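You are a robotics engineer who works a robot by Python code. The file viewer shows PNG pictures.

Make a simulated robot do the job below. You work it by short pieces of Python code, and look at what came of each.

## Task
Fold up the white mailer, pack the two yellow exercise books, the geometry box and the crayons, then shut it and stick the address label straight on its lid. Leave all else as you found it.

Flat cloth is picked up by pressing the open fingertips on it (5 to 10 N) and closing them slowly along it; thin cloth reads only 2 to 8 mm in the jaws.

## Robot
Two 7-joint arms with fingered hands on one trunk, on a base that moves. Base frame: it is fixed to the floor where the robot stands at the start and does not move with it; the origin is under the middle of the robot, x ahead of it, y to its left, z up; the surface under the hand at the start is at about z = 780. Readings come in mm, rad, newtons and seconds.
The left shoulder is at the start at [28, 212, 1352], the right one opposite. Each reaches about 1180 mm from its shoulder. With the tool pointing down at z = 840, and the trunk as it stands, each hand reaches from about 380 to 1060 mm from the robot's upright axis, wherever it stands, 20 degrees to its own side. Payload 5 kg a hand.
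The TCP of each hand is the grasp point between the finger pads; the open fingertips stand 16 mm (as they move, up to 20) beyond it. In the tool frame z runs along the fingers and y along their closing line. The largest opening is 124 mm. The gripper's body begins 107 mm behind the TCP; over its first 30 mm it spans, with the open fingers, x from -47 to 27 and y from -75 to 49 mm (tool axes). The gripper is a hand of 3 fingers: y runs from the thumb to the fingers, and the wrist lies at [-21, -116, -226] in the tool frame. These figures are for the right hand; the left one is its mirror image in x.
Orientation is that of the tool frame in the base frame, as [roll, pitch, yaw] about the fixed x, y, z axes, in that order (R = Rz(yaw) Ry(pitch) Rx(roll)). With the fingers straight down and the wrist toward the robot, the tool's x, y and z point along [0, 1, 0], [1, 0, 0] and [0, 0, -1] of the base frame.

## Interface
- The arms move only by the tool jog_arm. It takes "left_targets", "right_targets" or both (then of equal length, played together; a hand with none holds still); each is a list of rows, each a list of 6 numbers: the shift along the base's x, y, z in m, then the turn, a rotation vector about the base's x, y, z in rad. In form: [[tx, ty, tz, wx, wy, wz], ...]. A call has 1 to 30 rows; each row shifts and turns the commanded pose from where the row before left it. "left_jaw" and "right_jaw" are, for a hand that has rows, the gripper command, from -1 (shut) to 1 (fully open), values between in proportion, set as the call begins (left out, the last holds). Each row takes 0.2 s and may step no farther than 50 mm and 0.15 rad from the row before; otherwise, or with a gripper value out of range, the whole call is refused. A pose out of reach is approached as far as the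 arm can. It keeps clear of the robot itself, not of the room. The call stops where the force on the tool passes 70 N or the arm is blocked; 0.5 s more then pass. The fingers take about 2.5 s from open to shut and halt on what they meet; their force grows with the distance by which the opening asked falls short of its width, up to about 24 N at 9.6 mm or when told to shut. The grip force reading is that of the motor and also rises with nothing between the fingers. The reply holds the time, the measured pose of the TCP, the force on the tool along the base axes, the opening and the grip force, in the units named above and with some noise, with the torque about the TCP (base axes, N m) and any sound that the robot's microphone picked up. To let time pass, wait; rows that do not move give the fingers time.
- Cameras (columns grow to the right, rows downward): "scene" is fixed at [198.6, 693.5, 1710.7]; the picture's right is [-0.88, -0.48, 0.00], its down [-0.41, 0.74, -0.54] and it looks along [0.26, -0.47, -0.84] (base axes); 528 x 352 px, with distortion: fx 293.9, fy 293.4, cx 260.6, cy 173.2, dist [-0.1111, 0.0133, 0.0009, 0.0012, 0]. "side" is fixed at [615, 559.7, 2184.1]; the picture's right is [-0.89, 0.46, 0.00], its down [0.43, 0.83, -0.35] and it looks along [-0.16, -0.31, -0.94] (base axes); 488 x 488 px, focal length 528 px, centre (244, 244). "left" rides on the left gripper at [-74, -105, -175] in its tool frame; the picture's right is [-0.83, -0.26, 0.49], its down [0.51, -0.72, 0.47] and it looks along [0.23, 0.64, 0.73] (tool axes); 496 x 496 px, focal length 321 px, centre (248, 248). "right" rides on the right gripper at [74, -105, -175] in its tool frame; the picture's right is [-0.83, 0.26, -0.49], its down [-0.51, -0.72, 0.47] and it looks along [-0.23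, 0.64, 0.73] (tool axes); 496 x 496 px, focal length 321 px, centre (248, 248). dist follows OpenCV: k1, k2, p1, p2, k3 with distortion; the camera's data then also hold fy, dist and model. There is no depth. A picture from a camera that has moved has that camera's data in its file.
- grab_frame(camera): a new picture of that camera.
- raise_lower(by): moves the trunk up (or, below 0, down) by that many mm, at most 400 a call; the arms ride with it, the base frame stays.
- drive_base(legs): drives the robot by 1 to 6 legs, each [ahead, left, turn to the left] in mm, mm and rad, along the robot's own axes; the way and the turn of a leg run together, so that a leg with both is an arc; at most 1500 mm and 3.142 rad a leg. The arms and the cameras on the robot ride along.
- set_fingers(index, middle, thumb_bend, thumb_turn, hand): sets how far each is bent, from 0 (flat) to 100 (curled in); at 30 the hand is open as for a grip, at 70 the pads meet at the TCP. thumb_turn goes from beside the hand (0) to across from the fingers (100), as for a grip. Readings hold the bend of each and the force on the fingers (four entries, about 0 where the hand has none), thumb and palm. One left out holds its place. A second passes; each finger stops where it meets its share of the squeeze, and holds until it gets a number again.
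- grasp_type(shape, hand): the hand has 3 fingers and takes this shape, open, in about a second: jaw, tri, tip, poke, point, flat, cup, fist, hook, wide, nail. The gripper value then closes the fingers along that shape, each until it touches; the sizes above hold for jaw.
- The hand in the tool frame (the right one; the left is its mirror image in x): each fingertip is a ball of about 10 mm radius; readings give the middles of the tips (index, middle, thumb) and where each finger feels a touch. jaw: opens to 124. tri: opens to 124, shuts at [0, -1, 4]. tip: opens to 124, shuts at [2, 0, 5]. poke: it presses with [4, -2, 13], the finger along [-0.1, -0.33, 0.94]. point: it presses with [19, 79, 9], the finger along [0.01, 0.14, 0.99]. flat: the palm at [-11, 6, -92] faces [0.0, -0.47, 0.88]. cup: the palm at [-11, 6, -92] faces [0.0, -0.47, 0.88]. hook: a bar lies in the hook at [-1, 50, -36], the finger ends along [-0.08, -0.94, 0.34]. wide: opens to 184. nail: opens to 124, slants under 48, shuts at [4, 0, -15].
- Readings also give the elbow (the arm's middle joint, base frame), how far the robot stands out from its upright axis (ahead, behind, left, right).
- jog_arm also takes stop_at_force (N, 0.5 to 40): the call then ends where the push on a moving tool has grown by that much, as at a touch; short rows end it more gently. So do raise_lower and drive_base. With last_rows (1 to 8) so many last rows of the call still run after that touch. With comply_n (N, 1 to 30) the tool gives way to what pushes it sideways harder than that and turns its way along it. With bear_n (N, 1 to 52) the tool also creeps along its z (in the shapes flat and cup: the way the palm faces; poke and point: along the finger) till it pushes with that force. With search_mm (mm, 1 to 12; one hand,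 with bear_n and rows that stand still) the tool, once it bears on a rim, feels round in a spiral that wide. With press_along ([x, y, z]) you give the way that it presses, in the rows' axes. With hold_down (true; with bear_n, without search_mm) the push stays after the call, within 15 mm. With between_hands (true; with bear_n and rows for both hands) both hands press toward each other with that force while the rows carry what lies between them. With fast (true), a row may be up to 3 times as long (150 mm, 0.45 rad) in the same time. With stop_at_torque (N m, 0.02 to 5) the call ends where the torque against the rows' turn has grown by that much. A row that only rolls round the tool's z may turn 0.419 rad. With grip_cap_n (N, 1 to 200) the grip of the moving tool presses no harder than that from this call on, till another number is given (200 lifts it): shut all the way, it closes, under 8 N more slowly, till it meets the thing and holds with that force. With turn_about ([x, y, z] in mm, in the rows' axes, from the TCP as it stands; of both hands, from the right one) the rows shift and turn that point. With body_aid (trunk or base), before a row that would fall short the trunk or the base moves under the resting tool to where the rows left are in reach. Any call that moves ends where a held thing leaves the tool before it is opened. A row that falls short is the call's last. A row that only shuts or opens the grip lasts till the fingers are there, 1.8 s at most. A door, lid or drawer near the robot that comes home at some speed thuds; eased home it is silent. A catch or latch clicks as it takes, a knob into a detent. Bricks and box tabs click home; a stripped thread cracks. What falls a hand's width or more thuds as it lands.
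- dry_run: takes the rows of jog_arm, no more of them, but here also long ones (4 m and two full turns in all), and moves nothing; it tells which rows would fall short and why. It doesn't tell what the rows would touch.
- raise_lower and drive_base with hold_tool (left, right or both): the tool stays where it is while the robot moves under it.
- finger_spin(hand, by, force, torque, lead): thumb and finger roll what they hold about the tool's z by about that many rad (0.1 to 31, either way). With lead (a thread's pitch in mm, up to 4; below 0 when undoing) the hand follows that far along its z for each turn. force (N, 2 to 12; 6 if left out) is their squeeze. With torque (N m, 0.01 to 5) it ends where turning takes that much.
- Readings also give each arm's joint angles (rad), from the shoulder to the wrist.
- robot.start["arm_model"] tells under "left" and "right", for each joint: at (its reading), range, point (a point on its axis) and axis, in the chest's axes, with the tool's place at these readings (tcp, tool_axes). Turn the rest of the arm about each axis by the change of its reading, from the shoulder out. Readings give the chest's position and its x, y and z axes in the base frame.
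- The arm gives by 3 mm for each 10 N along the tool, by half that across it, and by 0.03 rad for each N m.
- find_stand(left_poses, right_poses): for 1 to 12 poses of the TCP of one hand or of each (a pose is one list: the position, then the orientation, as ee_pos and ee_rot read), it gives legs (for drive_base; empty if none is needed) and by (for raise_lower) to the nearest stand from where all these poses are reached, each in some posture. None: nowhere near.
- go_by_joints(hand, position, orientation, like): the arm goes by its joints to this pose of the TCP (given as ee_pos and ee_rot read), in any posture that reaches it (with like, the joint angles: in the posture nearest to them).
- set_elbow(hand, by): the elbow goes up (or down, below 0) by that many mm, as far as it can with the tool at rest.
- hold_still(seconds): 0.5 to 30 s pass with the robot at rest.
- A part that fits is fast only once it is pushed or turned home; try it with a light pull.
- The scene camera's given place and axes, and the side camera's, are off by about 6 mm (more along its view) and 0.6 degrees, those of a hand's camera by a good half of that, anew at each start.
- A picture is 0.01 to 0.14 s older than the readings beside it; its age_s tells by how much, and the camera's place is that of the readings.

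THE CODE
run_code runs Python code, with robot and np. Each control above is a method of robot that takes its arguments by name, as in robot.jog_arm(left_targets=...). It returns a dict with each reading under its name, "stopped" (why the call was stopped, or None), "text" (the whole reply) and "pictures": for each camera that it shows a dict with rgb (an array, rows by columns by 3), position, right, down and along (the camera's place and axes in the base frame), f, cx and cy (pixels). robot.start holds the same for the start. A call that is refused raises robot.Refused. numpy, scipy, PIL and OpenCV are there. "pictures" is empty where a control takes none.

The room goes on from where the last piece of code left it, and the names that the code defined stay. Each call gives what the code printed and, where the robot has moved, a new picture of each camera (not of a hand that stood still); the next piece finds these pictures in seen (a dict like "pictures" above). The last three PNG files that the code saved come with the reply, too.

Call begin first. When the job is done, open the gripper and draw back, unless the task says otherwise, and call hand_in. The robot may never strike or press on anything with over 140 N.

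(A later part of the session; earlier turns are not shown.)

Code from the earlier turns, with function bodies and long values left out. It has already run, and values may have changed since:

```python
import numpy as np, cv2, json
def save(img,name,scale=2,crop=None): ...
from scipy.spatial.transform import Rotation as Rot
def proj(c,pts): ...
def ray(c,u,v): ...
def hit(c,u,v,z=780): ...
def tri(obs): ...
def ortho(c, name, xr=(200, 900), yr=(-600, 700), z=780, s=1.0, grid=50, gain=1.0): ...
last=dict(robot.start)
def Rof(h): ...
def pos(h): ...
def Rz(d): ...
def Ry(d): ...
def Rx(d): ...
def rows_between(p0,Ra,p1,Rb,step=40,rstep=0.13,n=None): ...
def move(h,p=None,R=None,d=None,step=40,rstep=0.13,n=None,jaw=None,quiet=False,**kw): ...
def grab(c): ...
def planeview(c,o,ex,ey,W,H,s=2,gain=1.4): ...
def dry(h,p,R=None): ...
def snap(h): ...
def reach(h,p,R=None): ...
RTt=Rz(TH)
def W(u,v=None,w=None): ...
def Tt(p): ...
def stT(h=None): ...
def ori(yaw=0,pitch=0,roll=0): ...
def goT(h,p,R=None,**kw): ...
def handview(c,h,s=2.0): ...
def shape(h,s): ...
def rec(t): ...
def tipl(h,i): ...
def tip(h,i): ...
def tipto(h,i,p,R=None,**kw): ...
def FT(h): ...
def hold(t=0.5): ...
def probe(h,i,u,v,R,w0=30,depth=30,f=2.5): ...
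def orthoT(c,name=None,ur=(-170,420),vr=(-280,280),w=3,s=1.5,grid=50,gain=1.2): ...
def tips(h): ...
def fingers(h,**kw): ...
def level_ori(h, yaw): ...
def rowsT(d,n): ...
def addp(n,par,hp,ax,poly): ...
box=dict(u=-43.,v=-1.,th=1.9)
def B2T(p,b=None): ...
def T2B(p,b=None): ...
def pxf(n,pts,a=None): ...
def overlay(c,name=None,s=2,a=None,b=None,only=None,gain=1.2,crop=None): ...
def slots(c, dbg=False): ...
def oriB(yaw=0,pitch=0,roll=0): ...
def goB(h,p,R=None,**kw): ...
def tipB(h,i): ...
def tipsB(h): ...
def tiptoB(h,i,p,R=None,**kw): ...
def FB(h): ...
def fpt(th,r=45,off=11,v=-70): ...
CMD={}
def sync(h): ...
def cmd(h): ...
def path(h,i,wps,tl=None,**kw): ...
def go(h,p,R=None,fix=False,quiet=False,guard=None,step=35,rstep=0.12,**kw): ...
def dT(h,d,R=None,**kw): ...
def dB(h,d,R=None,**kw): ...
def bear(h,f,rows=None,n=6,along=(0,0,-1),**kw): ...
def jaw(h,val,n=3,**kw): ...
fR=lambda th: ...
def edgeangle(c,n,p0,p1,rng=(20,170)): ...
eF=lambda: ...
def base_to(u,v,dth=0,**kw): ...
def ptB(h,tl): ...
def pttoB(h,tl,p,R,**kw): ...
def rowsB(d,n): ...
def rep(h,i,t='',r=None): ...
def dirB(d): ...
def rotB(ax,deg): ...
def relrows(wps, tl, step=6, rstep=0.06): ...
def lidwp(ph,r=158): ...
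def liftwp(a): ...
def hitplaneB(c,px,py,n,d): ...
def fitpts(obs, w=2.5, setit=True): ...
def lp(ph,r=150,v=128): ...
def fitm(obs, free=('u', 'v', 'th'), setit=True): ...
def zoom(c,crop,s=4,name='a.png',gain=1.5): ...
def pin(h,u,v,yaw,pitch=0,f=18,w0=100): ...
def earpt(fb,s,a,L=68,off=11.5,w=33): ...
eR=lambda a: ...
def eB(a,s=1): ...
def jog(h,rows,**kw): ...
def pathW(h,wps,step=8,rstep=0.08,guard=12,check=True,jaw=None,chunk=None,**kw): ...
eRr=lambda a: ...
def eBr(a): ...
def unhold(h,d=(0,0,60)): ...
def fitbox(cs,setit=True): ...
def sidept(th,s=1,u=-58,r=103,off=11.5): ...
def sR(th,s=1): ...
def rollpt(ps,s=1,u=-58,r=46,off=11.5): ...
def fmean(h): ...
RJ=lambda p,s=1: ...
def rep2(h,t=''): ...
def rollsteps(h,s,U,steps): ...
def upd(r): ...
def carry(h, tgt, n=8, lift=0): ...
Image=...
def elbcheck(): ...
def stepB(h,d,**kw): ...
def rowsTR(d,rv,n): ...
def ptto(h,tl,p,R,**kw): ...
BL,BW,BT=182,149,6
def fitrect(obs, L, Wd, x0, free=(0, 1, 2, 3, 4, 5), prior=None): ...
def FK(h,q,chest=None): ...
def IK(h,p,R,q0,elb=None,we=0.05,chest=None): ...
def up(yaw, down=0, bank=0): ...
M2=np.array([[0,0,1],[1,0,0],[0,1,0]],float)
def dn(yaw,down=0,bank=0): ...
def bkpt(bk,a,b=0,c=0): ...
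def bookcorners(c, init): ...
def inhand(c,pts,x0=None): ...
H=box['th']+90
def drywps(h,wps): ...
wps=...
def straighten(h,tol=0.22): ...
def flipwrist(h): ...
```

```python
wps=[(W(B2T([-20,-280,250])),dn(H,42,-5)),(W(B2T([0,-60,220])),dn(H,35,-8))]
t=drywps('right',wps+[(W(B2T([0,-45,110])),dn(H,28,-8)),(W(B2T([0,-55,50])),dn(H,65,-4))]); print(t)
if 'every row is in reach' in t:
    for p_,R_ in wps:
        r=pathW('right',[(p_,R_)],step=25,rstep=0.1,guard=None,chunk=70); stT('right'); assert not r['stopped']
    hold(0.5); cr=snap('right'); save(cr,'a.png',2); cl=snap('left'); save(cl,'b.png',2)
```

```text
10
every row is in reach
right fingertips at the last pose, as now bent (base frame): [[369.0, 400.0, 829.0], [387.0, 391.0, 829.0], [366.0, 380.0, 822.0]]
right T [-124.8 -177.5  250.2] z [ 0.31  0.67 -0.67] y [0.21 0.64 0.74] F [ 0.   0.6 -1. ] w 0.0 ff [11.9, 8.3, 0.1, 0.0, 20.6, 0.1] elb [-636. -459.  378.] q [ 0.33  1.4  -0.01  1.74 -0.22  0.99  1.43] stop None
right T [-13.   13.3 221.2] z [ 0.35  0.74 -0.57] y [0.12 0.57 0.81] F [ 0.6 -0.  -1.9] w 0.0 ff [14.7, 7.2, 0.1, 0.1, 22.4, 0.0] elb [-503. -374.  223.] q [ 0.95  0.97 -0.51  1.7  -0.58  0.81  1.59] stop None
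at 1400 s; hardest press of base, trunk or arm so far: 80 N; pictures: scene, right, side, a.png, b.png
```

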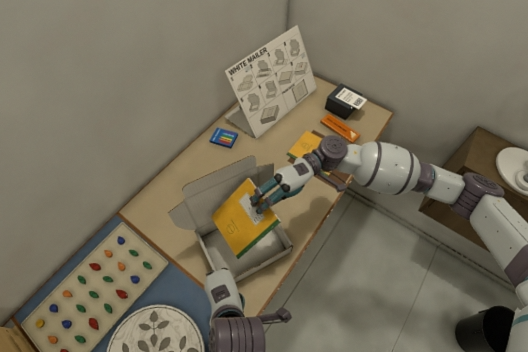

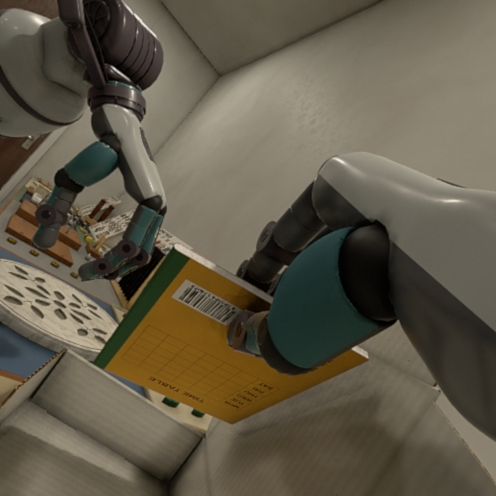

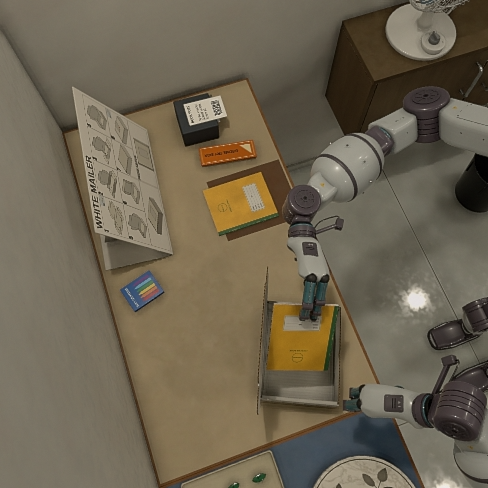

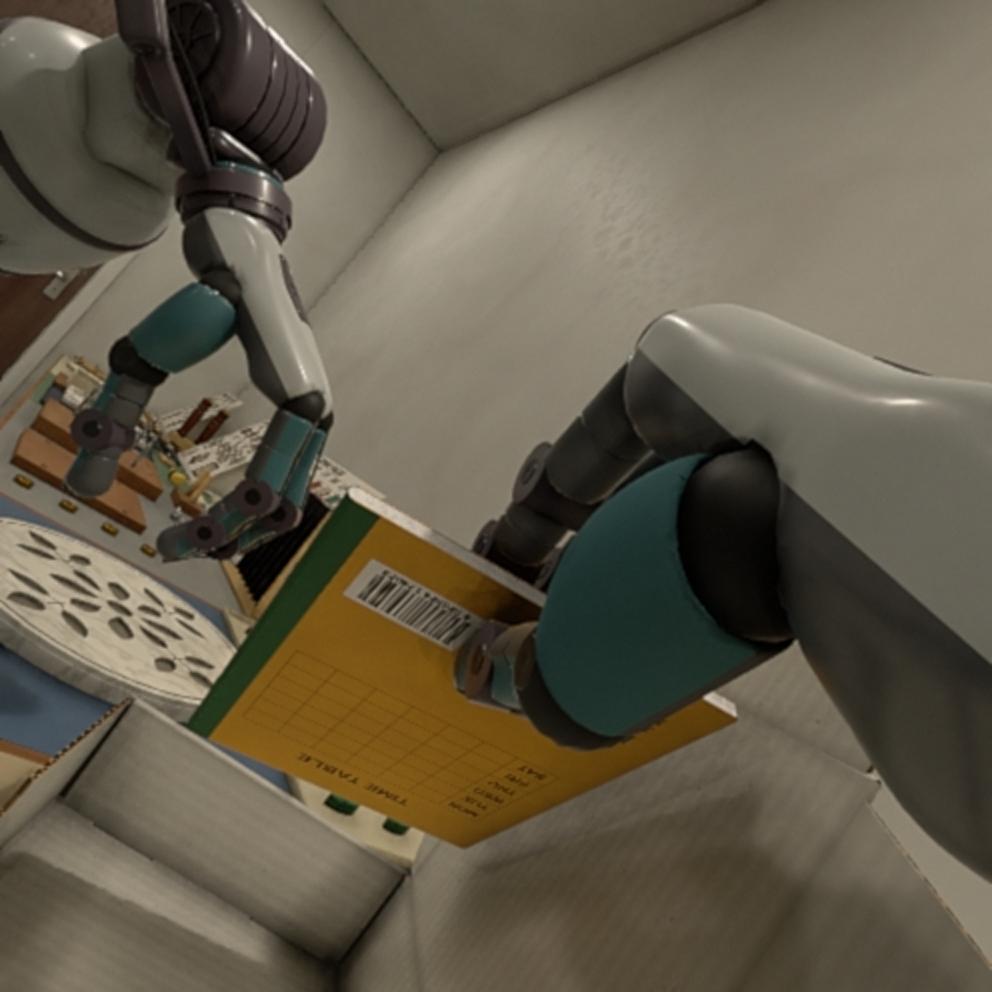

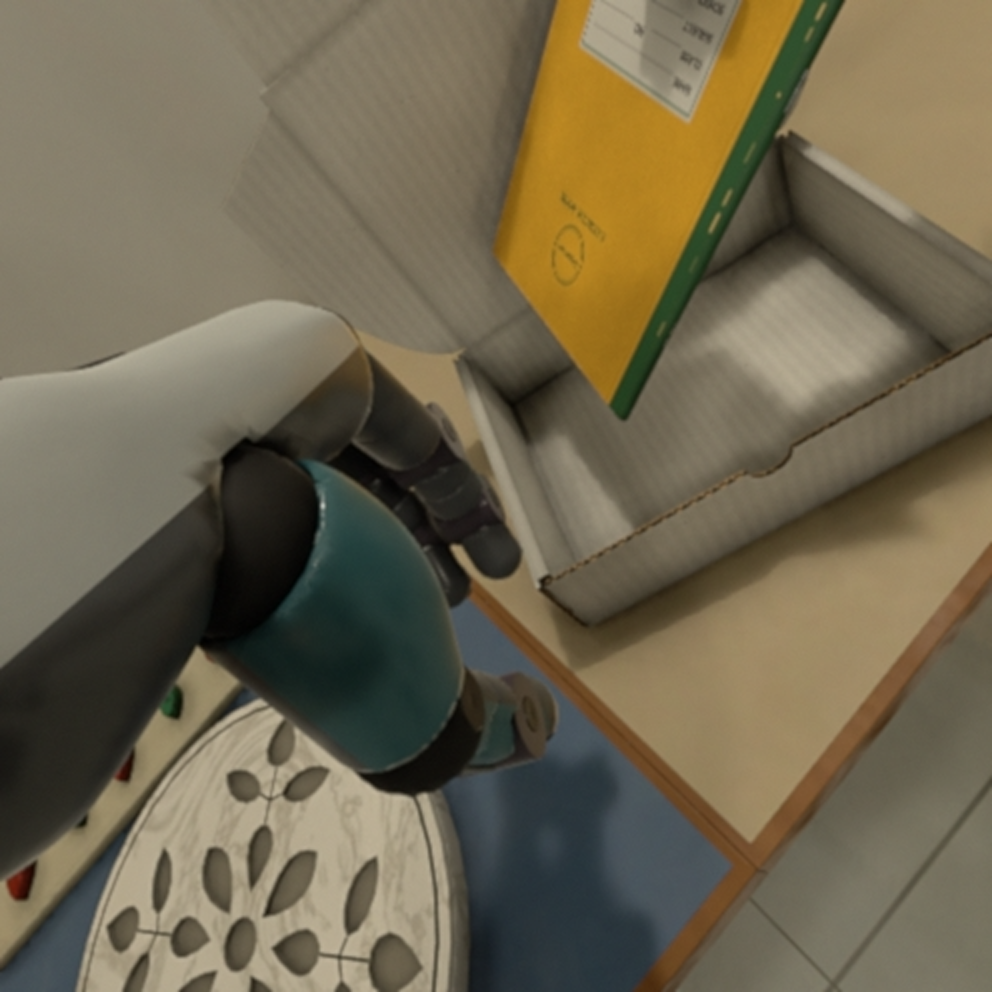

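```python
y,rel,g=inhand(cr,[(173,248.5),(94.5,363.5),(232,423.5),(368.5,361)])
print('book centre B',T2B(y[:3]).round(1),'yaw rel box',y[3]-box['th'])
def backtool(c,h,px,py,x=0):
    o,d=ray(c,px,py); R=Rof(h); o=R.T@(o-pos(h)); d=R.T@d; return (o+d*(x-o[0])/d[0]).round(0)
for n,(px,py) in dict(tipend=(85,497),tip_out=(66,478),ip_out=(72,420),prox_out=(100,385),mcp_out=(108,345),thenar=(145,308),base=(195,283),heel=(185,235),ring=(176,195)).items():
    print(n,backtool(cr,'left',px/2,py/2))
print(last['left_fingertips'],last['right_fingertips'])
overlay(cr,'a.png',2,only=['F','B','oR','iR','oL','iL','base','lid'])
```

```text
rect [ 14.   53.1 169.9  64.2  43.9  -8.9] res [-0.1  0.3 -0.  -0.4 -0.1  0.3  0.1 -0.3]
rel yaw,droop,bank [ 0.6  9.1 -0.6] tcp in book (from near edge, left, above underside) [21.5  6.2  5.1]
book centre B [  8.3 -13.1 169.9] yaw rel box 89.21018067337793
tipend [  0. -28.  14.]
tip_out [  0. -42.  11.]
ip_out [  0. -59. -15.]
prox_out [  0. -59. -39.]
mcp_out [  0. -70. -59.]
thenar [  0. -68. -88.]
base [   0.  -56. -116.]
heel [   0.  -77. -134.]
ring [   0.  -94. -148.]
[[-7.3, 28.4, 4.8], [14.9, 28.4, 4.7], [0.3, -29.1, 2.8]] [[9.4, 6.7, 4.6], [-16.7, 7.4, 5.1], [-1.3, -12.7, 2.8]]
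at 1400 s; hardest press of base, trunk or arm so far: 80 N; pictures: a.png
```

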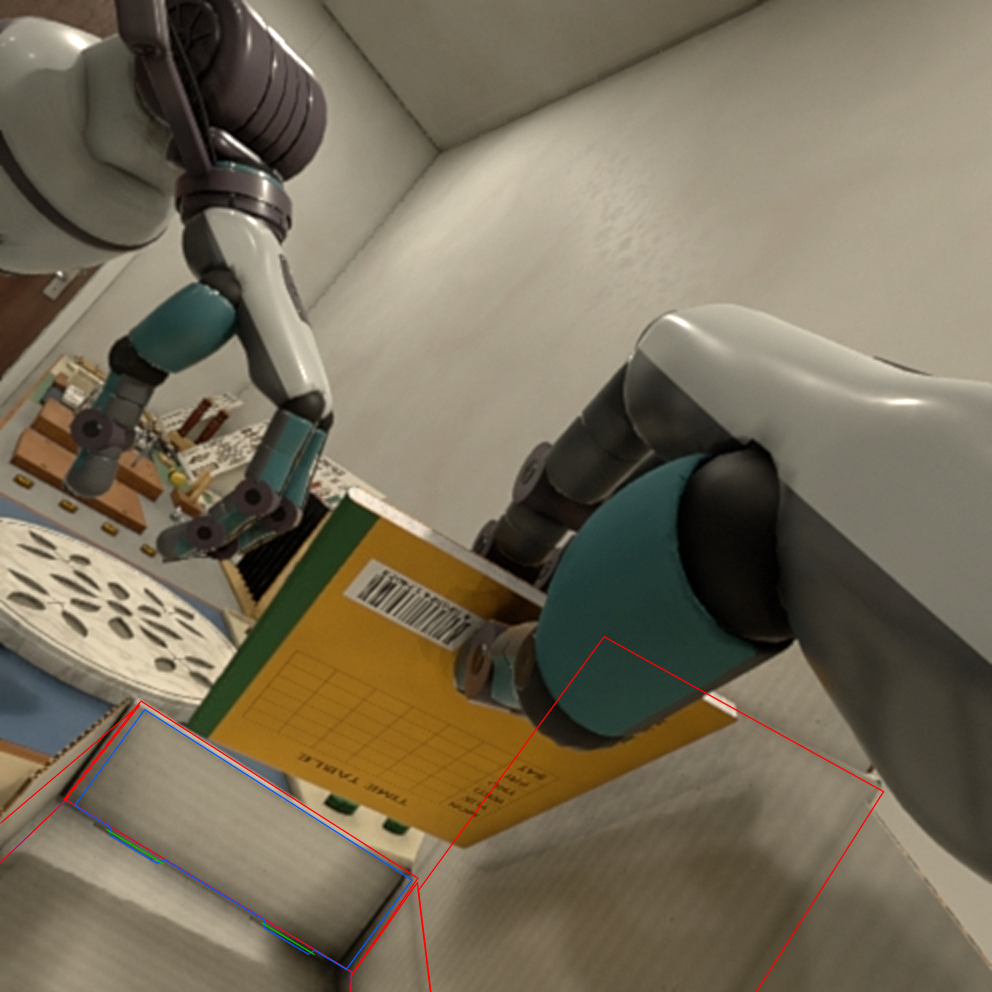

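```python
fitm([(cl,545/2,584/2,'F',(-157.5,119)),(cl,459/2,357/2,'B',(157.5,119)),(cl,784/2,138/2,'B',(157.5,-119)),(cr,130/2,701/2,'F',(-157.5,118)),(cr,407/2,872/2,'B',(157.5,118))])
H=box['th']+90
def dnB(b,bank=0,dy=0): return dn(box['th']+90+dy,b,bank)
UB=10-6.2   # tcp u so that the book's centre line is at u=+10
def bp(al,X=96,fl=3): a=np.radians(al); return [UB,X-160.5*np.cos(a)+4*np.sin(a),fl+160.5*np.sin(a)+4*np.cos(a)]
p1=bp(42,88); p1[2]+=25
r=path('right',None,[([UB,p1[1]-5,190],dnB(34,0.5)),(p1,dnB(34,0.5))],guard=3,step=10); hold(0.5); stT('right'); assert not r['stopped']
cr=snap('right'); save(cr,'a.png',2); cl=snap('left'); save(cl,'b.png',2)
```

```text
fit {'u': 8.3, 'v': 71.0, 'th': -24.7} res [ 0.4  1.9 -0.6  1.3 -0.4 -1.4 -0.  -0.7  1.2  2.5]
right T [ -0.9  42.3 139.7] z [ 0.35  0.75 -0.56] y [0.25 0.5  0.83] F [ 0.1 -0.1 -1. ] w 0.0 ff [15.3, 4.3, 0.0, 0.1, 20.4, 0.0] elb [-505. -339.  179.] q [ 0.87  0.87 -0.53  1.63 -0.58  0.73  1.56] stop None
at 1405 s; hardest press of base, trunk or arm so far: 80 N; pictures: scene, right, side, a.png, b.png
```

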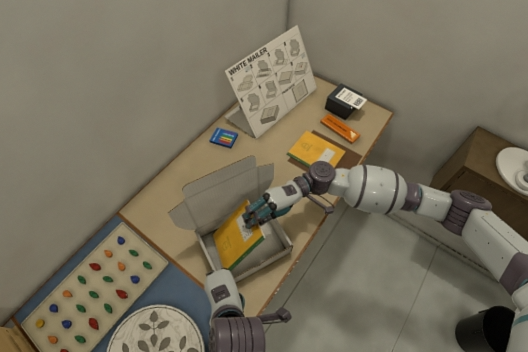

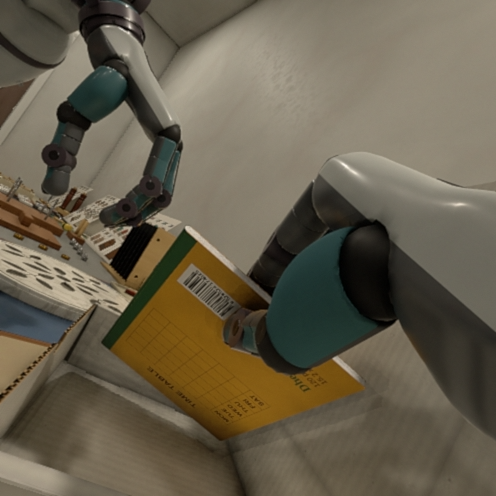

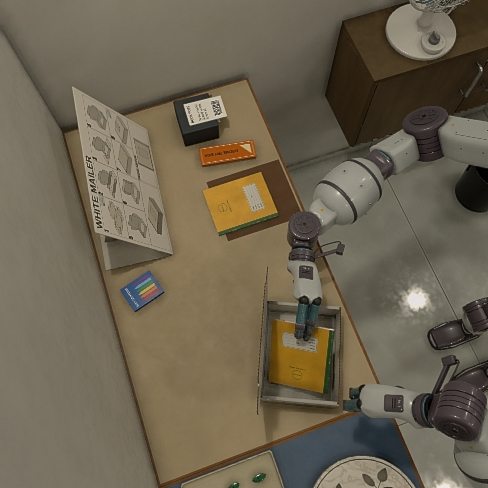

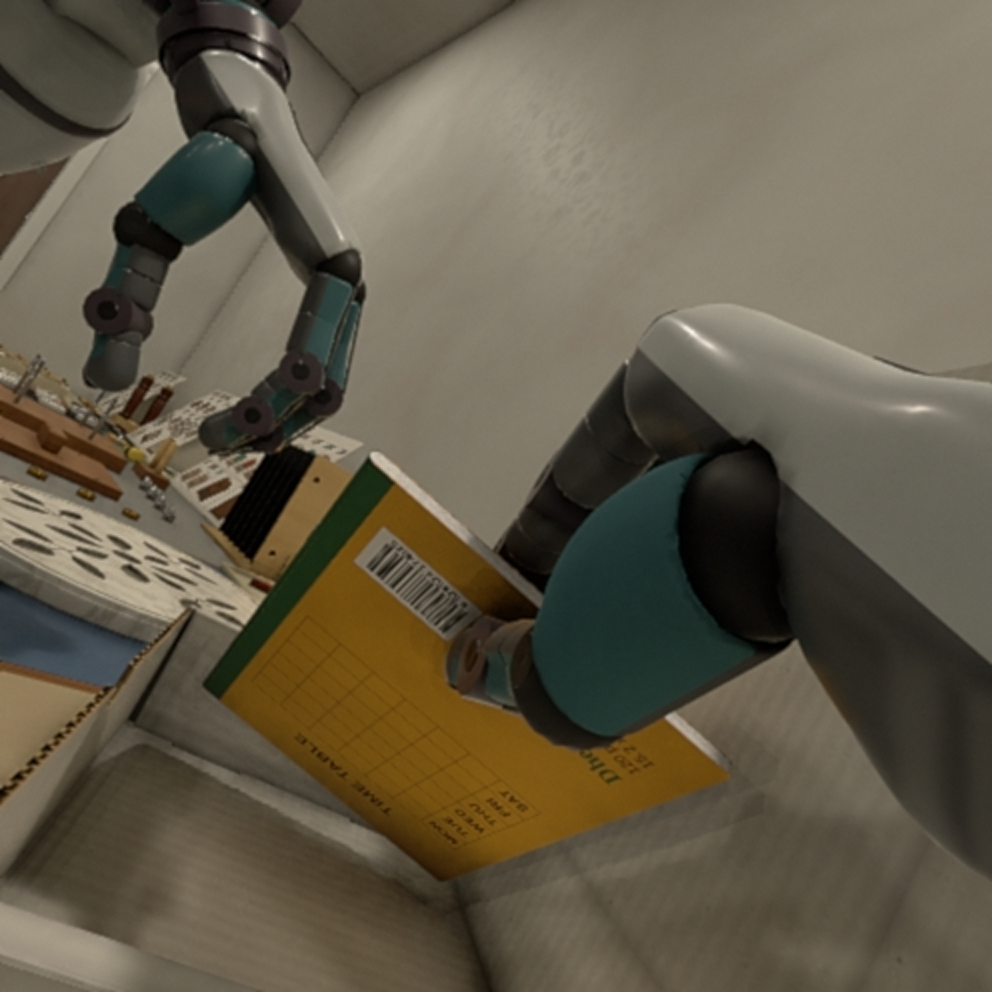

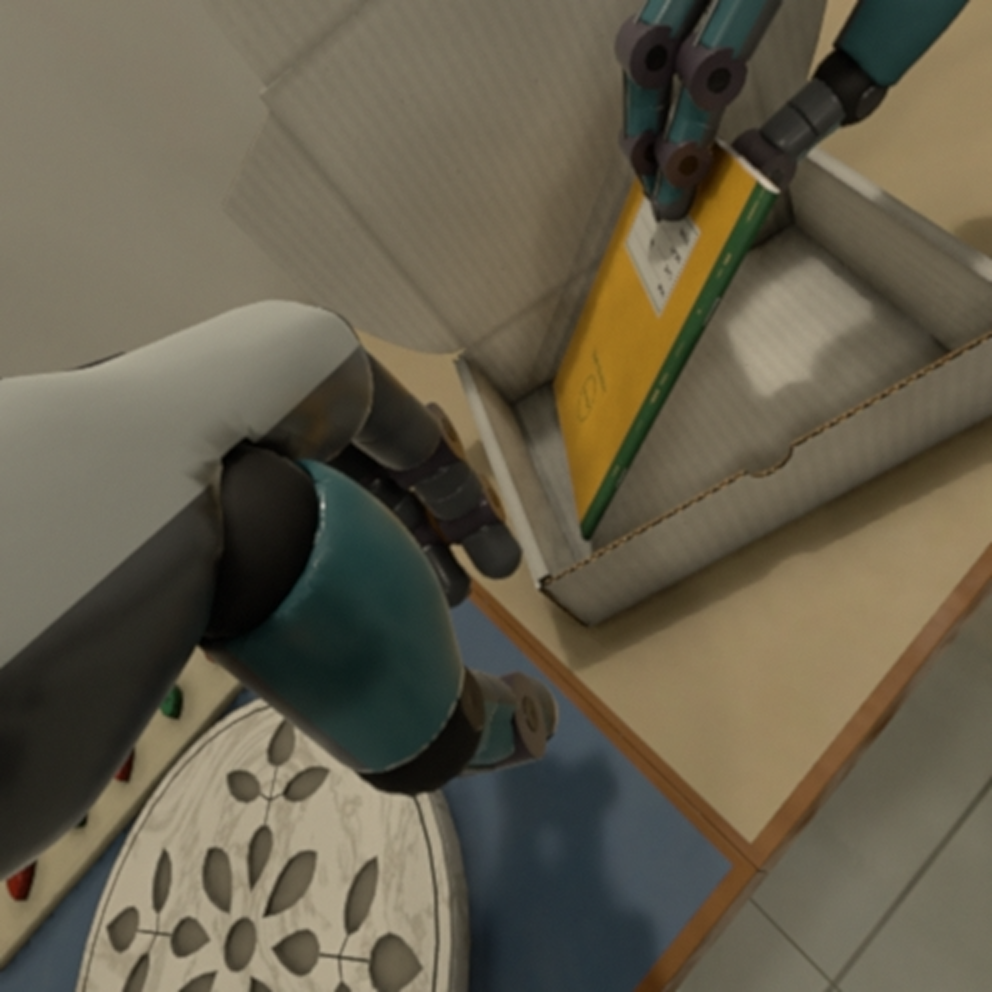

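```python
y,rel,g=inhand(cr,[(184.5,229.5),(102,342.5),(221.5,441),(364.5,389)])
def bkc(y): return np.array([T2B(y[:3]+Rz(y[3])@Ry(y[4])@Rx(y[5])@np.array([a*BL/2,b*BW/2,0])) for a,b in [(-1,1),(1,1),(1,-1),(-1,-1)]]).round(1)
print(bkc(y))
for al,be,X in [(42,34,89),(36,36,93),(30,42,95)]:
    r=path('right',None,[(bp(al,X),dnB(be,0))],guard=4,step=4); rep2('right',al); assert not r['stopped']
hold(0.5); cr=snap('right'); save(cr,'a.png',2); cl=snap('left'); save(cl,'b.png',2)
```

```text
rect [21.5 83.5 88.  67.9 42.1 16.4] res [-0.3  0.1  0.7  0.3 -1.  -0.2  0.5 -0.2]
rel yaw,droop,bank [ 1.8  8.3 14.1] tcp in book (from near edge, left, above underside) [21.8  7.   5.3]
[[-62.2 -39.6 164.6]
 [-68.2  95.2  42.5]
 [ 75.8  73.4  11.3]
 [ 81.9 -61.4 133.4]]
42 fing [  6.4 -21.9 116.9] thumb [  0.5 -34.2 100.8] F [-0.4 -0.7 -0.9] w 0.0 ff [15.1, 7.8, 0.1, 0.0, 23.3, 0.1] | other F [ 0.6 -0.1  0. ]
36 fing [  6.1 -28.1 103.7] thumb [  2.2 -40.7  88. ] F [-0.2 -0.7  0.1] w 0.0 ff [14.9, 8.9, 0.0, 0.0, 24.2, 0.1] | other F [-0.6 -0.8 -0.3]
30 fing [  6.8 -37.4  88.3] thumb [  1.4 -52.6  73.3] F [-0.9 -0.1  0.5] w 0.0 ff [18.6, 8.0, 0.0, 0.1, 25.6, 0.0] | other F [-0.3 -0.2  0.3]
at 1410 s; hardest press of base, trunk or arm so far: 80 N; pictures: scene, right, side, a.png, b.png
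```

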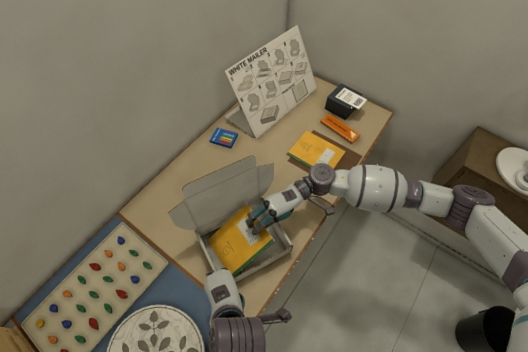

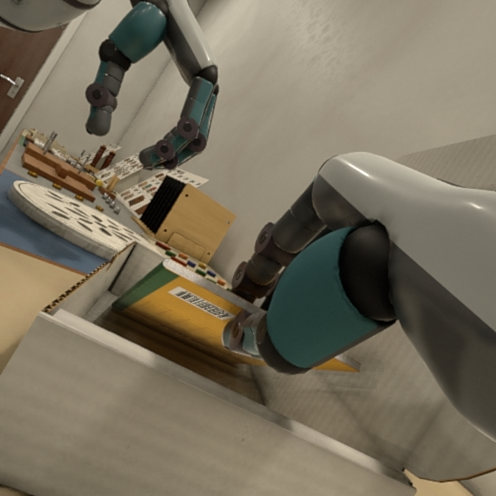

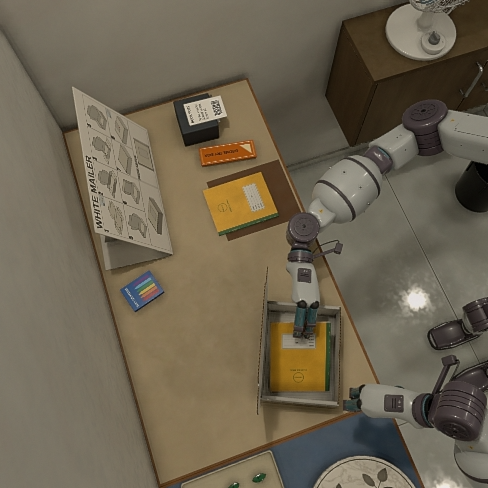

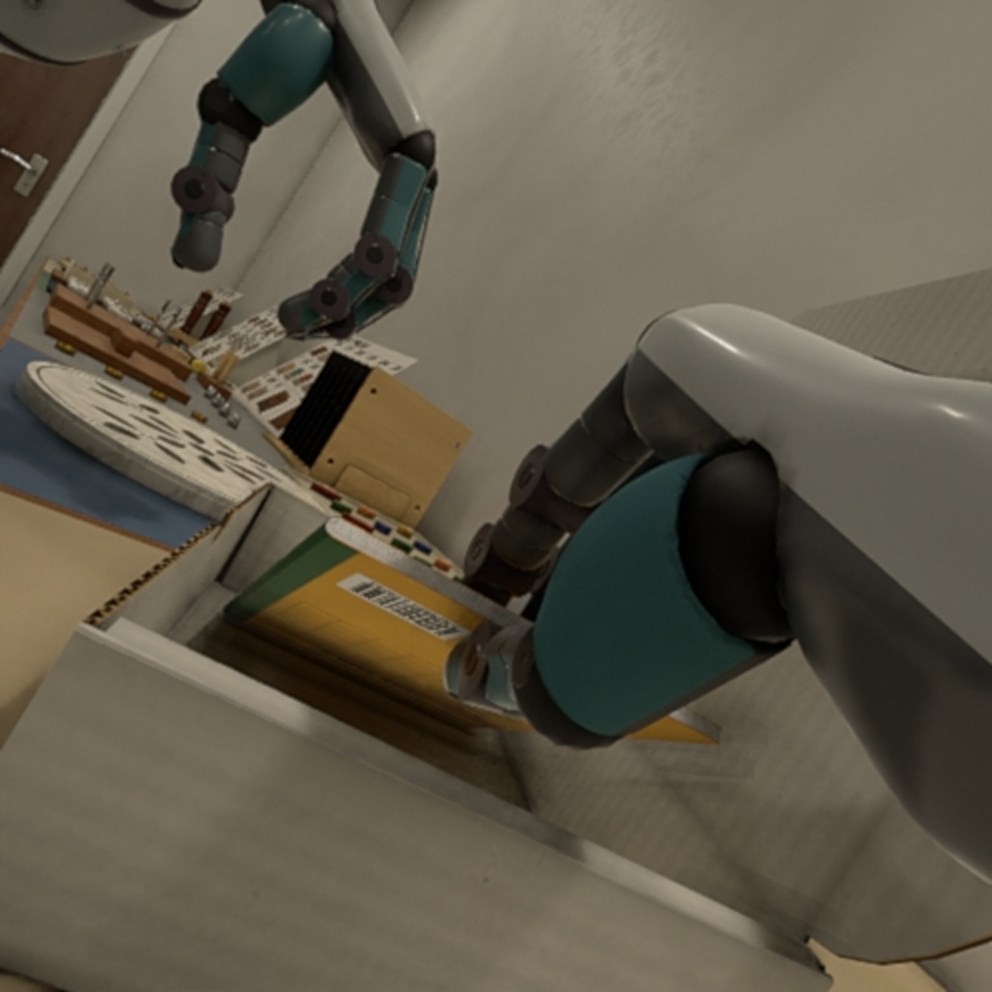

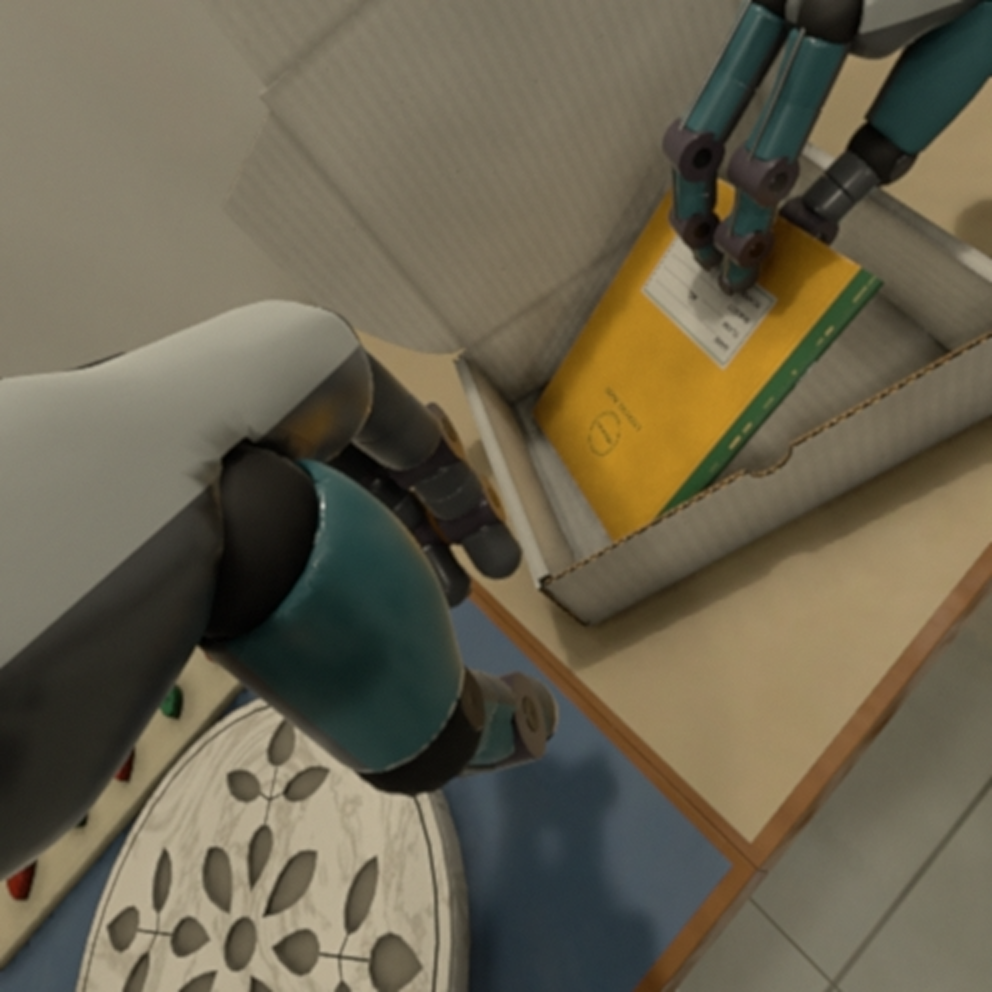

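```python
for al,be,X in [(25,50,96),(21,58,96)]:
    r=path('right',None,[(bp(al,X),dnB(be,0))],guard=4,step=4); rep2('right',al); assert not r['stopped']
hold(0.5); cr=snap('right'); cl=snap('left'); zoom(cl,(240,90,480,330),4,'b.png',1.2); zoom(cr,(100,240,400,420),3.3,'a.png',1.3)
print(last['right_bend'],last['right_touch'])
```

```text
STOP stopped in row 4 (right hand): the force on the tool changed by as much as was asked; the commanded pose now lies on the row's line, as far along as the tool got
25 fing [  8.2 -40.7  84.3] thumb [  5.3 -55.8  67.9] F [0.5 0.2 2.7] w 0.1 ff [20.0, 8.2, 0.0, 0.0, 25.2, 0.0] | other F [ 0.1 -0.  -0.1]
Traceback (most recent call last):
  File "code132", line 2, in <module>
    r=path('right',None,[(bp(al,X),dnB(be,0))],guard=4,step=4); rep2('right',al); assert not r['stopped']
                                                                                         ^^^^^^^^^^^^^^^^
AssertionError
at 1411 s; hardest press of base, trunk or arm so far: 80 N; pictures: scene, right, side
```

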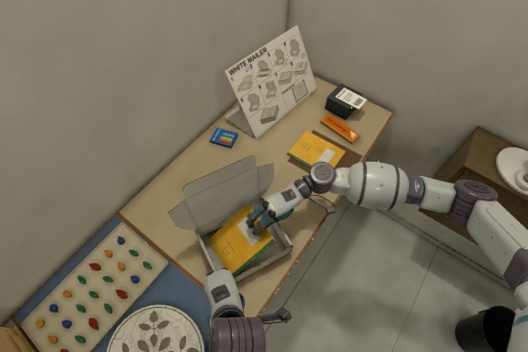

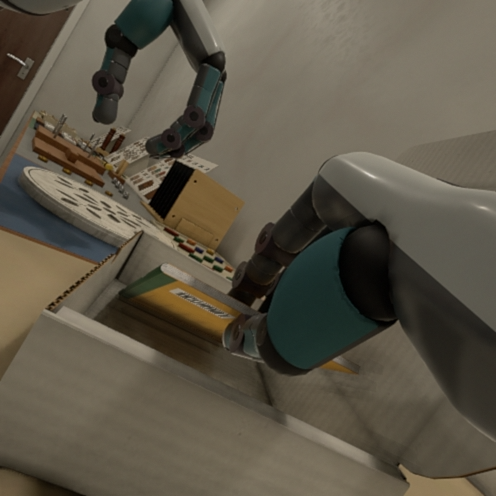

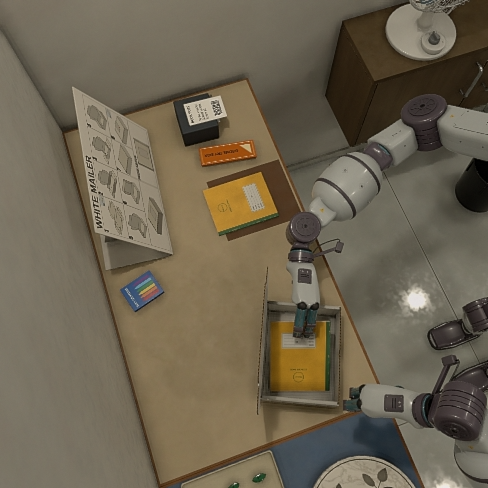

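```python
print(last['right_bend'],last['right_touch'])
r=upd(robot.set_fingers(index=8,middle=8,hand='right')); print(r['stopped']); hold(1.0); sync('right')
rep2('right'); print(last['right_bend'],last['right_touch'],last['right_fingertips'])
cr=snap('right'); cl=snap('left'); zoom(cl,(240,90,480,330),4,'b.png',1.2); zoom(cr,(100,240,400,420),3.3,'a.png',1.3)
```

```text
[71.0, 71.0, 68.0, 100.0] [[9.4, -1.3, 5.6], [-18.0, 1.2, 8.6], [1.0, -8.1, 1.3]]
None
 fing [  3.3  17.7 144.8] thumb [  4.1 -54.6  67.8] F [ 0.1  0.2 -0.1] w 81.2 ff [0.0, 0.0, 0.1, 0.0, 0.5, 0.0] | other F [-0.3 -0.8  0.2]
[26.0, 16.0, 69.0, 100.0] [None, None, [0.7, -6.5, 0.9]] [[18.8, 78.0, 1.3], [-16.4, 100.9, 0.0], [0.0, -16.0, 4.7]]
at 1413 s; hardest press of base, trunk or arm so far: 80 N; pictures: scene, right, side, b.png, a.png
```

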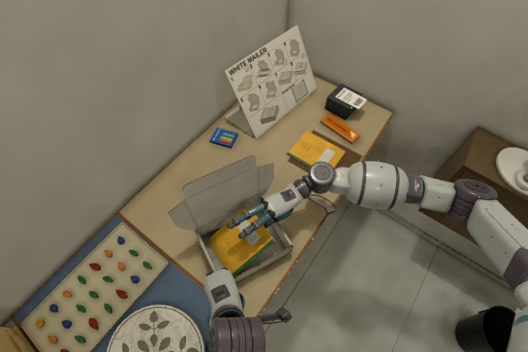

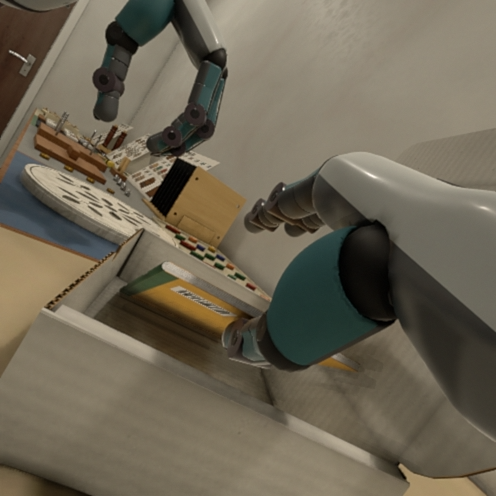

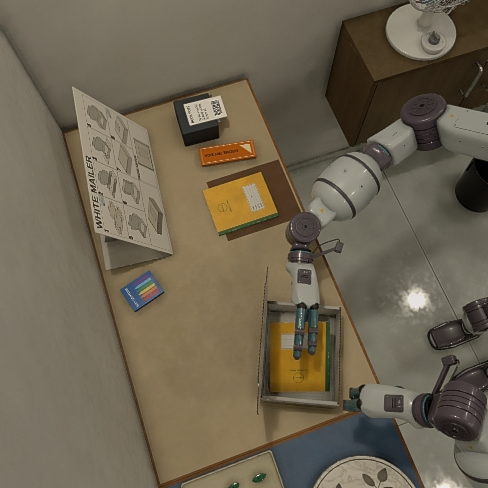

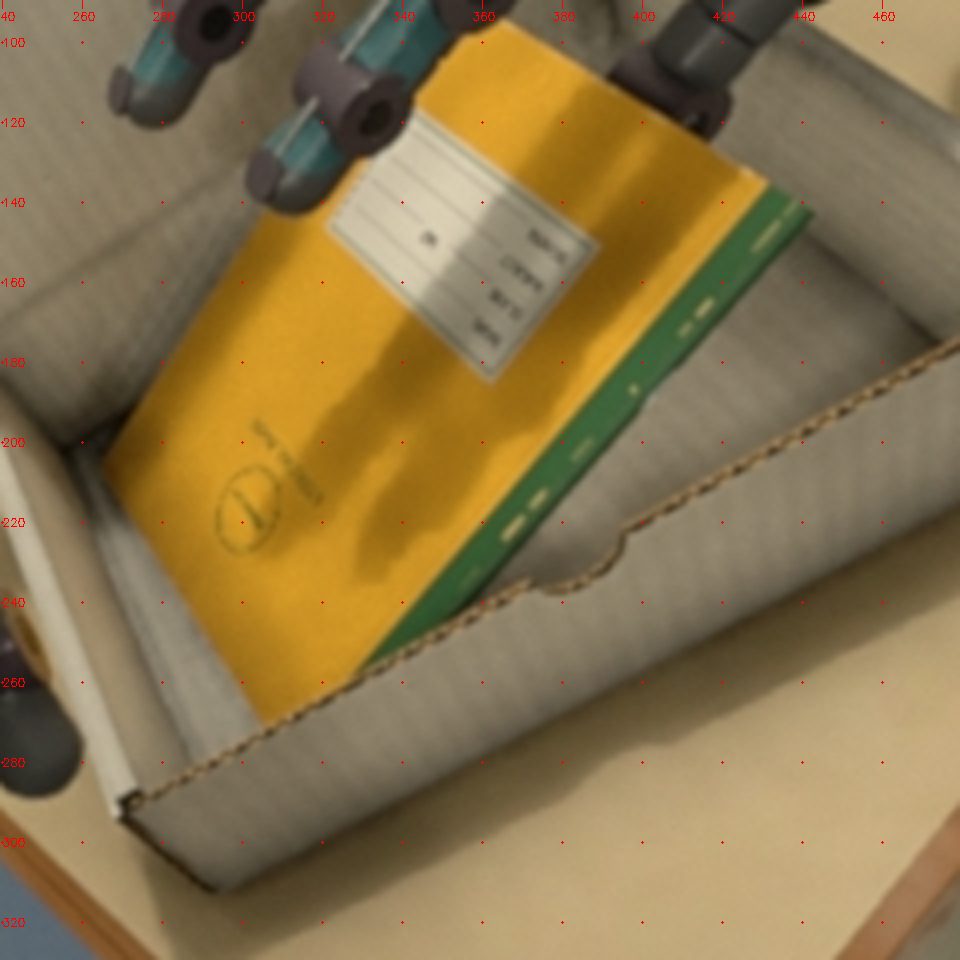

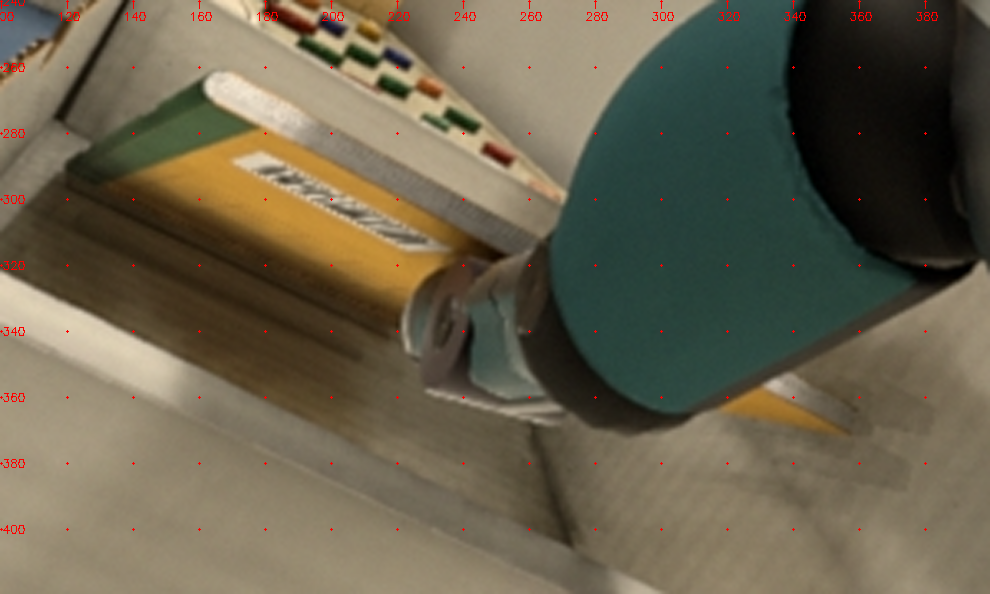

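```python
y=fitrect([(cr,161,269.5,(-1,1)),(cr,119,292.5,(1,1)),(cr,358,371.5,(-1,-1))],BL,BW,[*B2T([10,14,45]),H,27,0],free=(0,1,2,3,4)); print(bkc(y))
upd(robot.set_fingers(index=0,middle=0,hand='right')); hold(0.5); sync('right'); print(last['right_bend'],last['right_fingertips'])
def thp(al,s,X=96,fl=3,u=4): a=np.radians(al); return [u,X-s*np.cos(a)-10*np.sin(a),fl+s*np.sin(a)-10*np.cos(a)]
for al,s,be in [(24,168,55),(21,172,68),(18.5,175,82),(17,177,92)]:
    r=path('right',2,[(thp(al,s),dnB(be,0))],guard=3,step=5); rep2('right',al); assert not r['stopped']
hold(0.5); cl=snap('left'); zoom(cl,(240,90,480,330),4,'b.png',1.2)
```

```text
rect [16.9 79.9 44.3 71.2 27.9  0. ] res [-0.3  0.3  0.1  0.1  0.2 -0.4]
[[-61.8 -75.9  86.9]
 [-78.2  84.1   1.8]
 [ 70.   99.3   1.8]
 [ 86.4 -60.7  86.9]]
[2.0, 0.0, 88.0, 100.0] [[15.7, 115.7, -25.2], [-14.5, 129.9, -23.6], [0.2, -15.6, 3.5]]
24 fing [  3.4  35.4 169.2] thumb [  4.  -60.9  63. ] F [-0.1 -0.8 -0.1] w 124.4 ff [0.0, 0.1, 0.1, 0.1, 0.5, 0.0] | other F [-0.  -0.1  0. ]
21 fing [  4.7  49.6 135.8] thumb [  5.  -68.6  54.8] F [ 0.6 -0.3  0.1] w 124.4 ff [0.1, 0.0, 0.1, 0.0, 0.4, 0.0] | other F [-0.4  0.6 -0.1]
18.5 fing [ 3.5 59.5 97.6] thumb [  3.7 -75.   47.9] F [-0.7 -0.6 -1.2] w 124.5 ff [0.1, 0.1, 0.1, 0.1, 0.4, 0.0] | other F [ 0.7 -0.2  0.8]
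17 fing [ 3.2 64.6 72.2] thumb [  4.2 -76.1  45.8] F [-0.1 -0.3  0. ] w 123.9 ff [0.0, 0.0, 0.0, 0.0, 0.0, 0.0] | other F [0.  0.4 0.8]
at 1420 s; hardest press of base, trunk or arm so far: 80 N; pictures: scene, right, side, b.png
```

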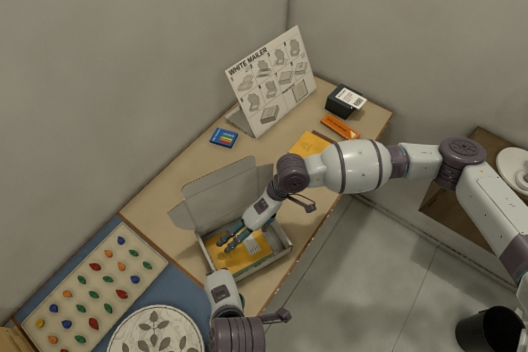

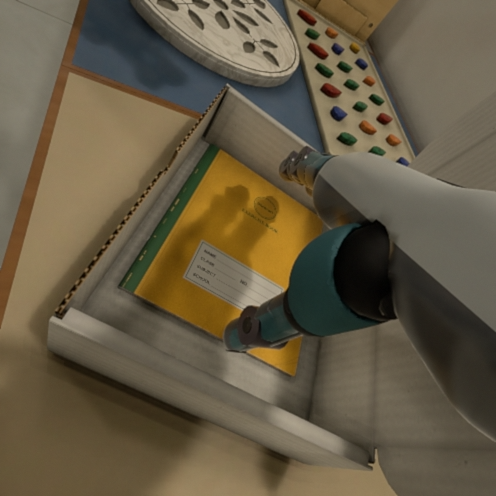

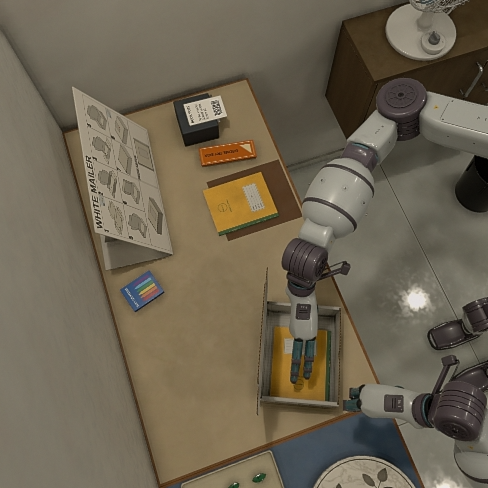

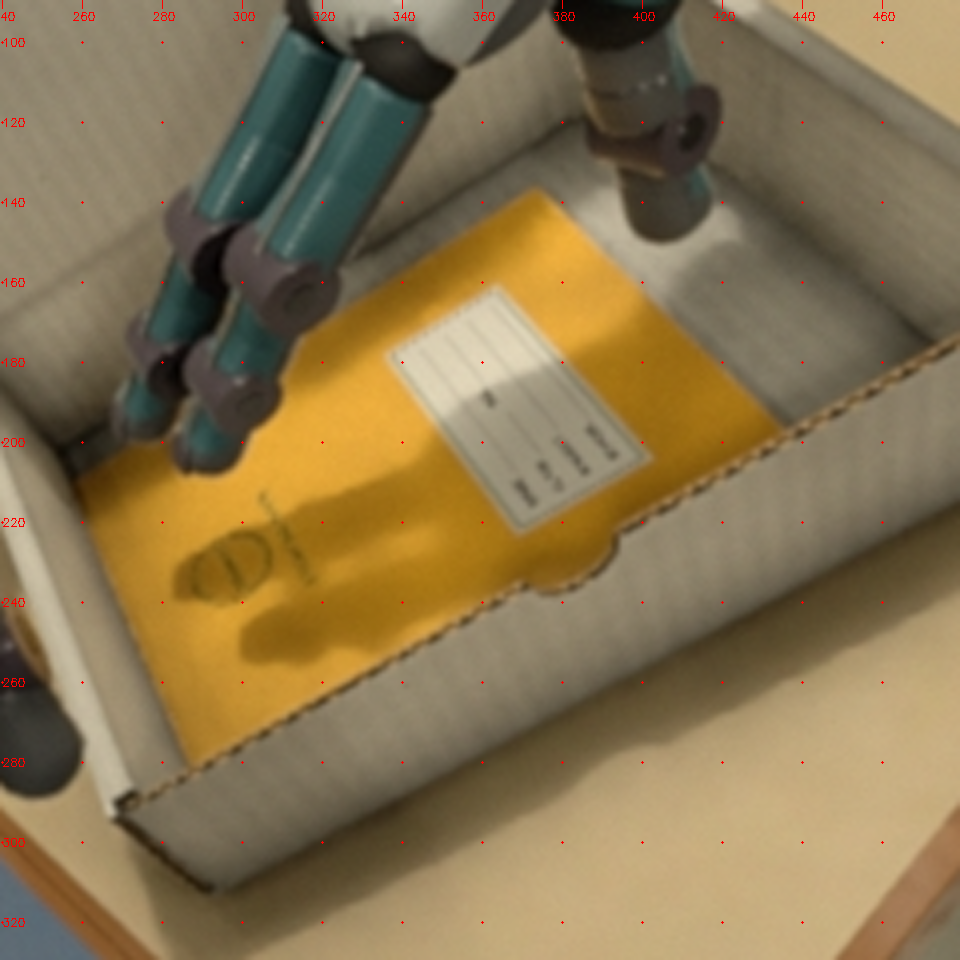

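```python
sync('right'); r=dB('right',[0,-10,90],guard=6); assert not r['stopped']
cr=snap('right')
shape('right','flat'); hold(2.0); sync('right')
def orthoB(c,name=None,ur=(-130,130),vr=(-150,150),w=9,s=3,gain=1.2):
    Wd=int((vr[1]-vr[0])*s);H_=int((ur[1]-ur[0])*s)
    V,U=np.meshgrid(vr[1]-np.arange(Wd)/s,ur[1]-np.arange(H_)/s)
    P=np.stack([U,V,np.full_like(U,w)],-1).reshape(-1,3)
    uv=proj(c,W(B2T(P))).astype(np.float32).reshape(H_,Wd,2)
    im=cv2.remap(np.asarray(c['rgb']).astype(np.uint8),uv[...,0],uv[...,1],cv2.INTER_CUBIC)
    im=np.clip(im*gain,0,255).astype(np.uint8); ov=im.copy()
    xs=range(int(np.ceil(ur[0]/20))*20,int(ur[1])+1,20); ys=range(int(np.ceil(vr[0]/20))*20,int(vr[1])+1,20)
    for x in xs: r=int(round((ur[1]-x)*s)); cv2.line(ov,(0,r),(Wd,r),(0,255,255),1)
    for y in ys: q=int(round((vr[1]-y)*s)); cv2.line(ov,(q,0),(q,H_),(0,255,255),1)
    im=cv2.addWeighted(ov,0.15,im,0.85,0)
    for x in xs: r=int(round((ur[1]-x)*s)); cv2.putText(im,str(x),(2,r-2),0,0.4,(255,0,0),1)
    for y in ys: q=int(round((vr[1]-y)*s)); cv2.putText(im,str(y),(q+2,12),0,0.4,(255,0,0),1)
    cv2.rectangle(im,(int((vr[1]-114)*s),int((ur[1]-93.5)*s)),(int((vr[1]+114)*s),int((ur[1]+93.5)*s)),(255,0,0),1)
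    if name: Image.fromarray(im).save(name)
    return im
cr=snap('right'); orthoB(cr,'a.png',w=9)
```

```text
right T [-18.9   4.4 138. ] z [-0.01 -0.03 -1.  ] y [ 0.42  0.91 -0.03] F [0.1 0.6 0.4] w 123.9 ff [0.0, 0.0, 0.1, 0.1, 0.0, 0.0] elb [-397. -373.  358.] q [ 1.62  1.01 -1.21  1.77 -1.52  1.05  2.67] stop None
at 1428 s; hardest press of base, trunk or arm so far: 80 N; pictures: scene, right, side, a.png
```

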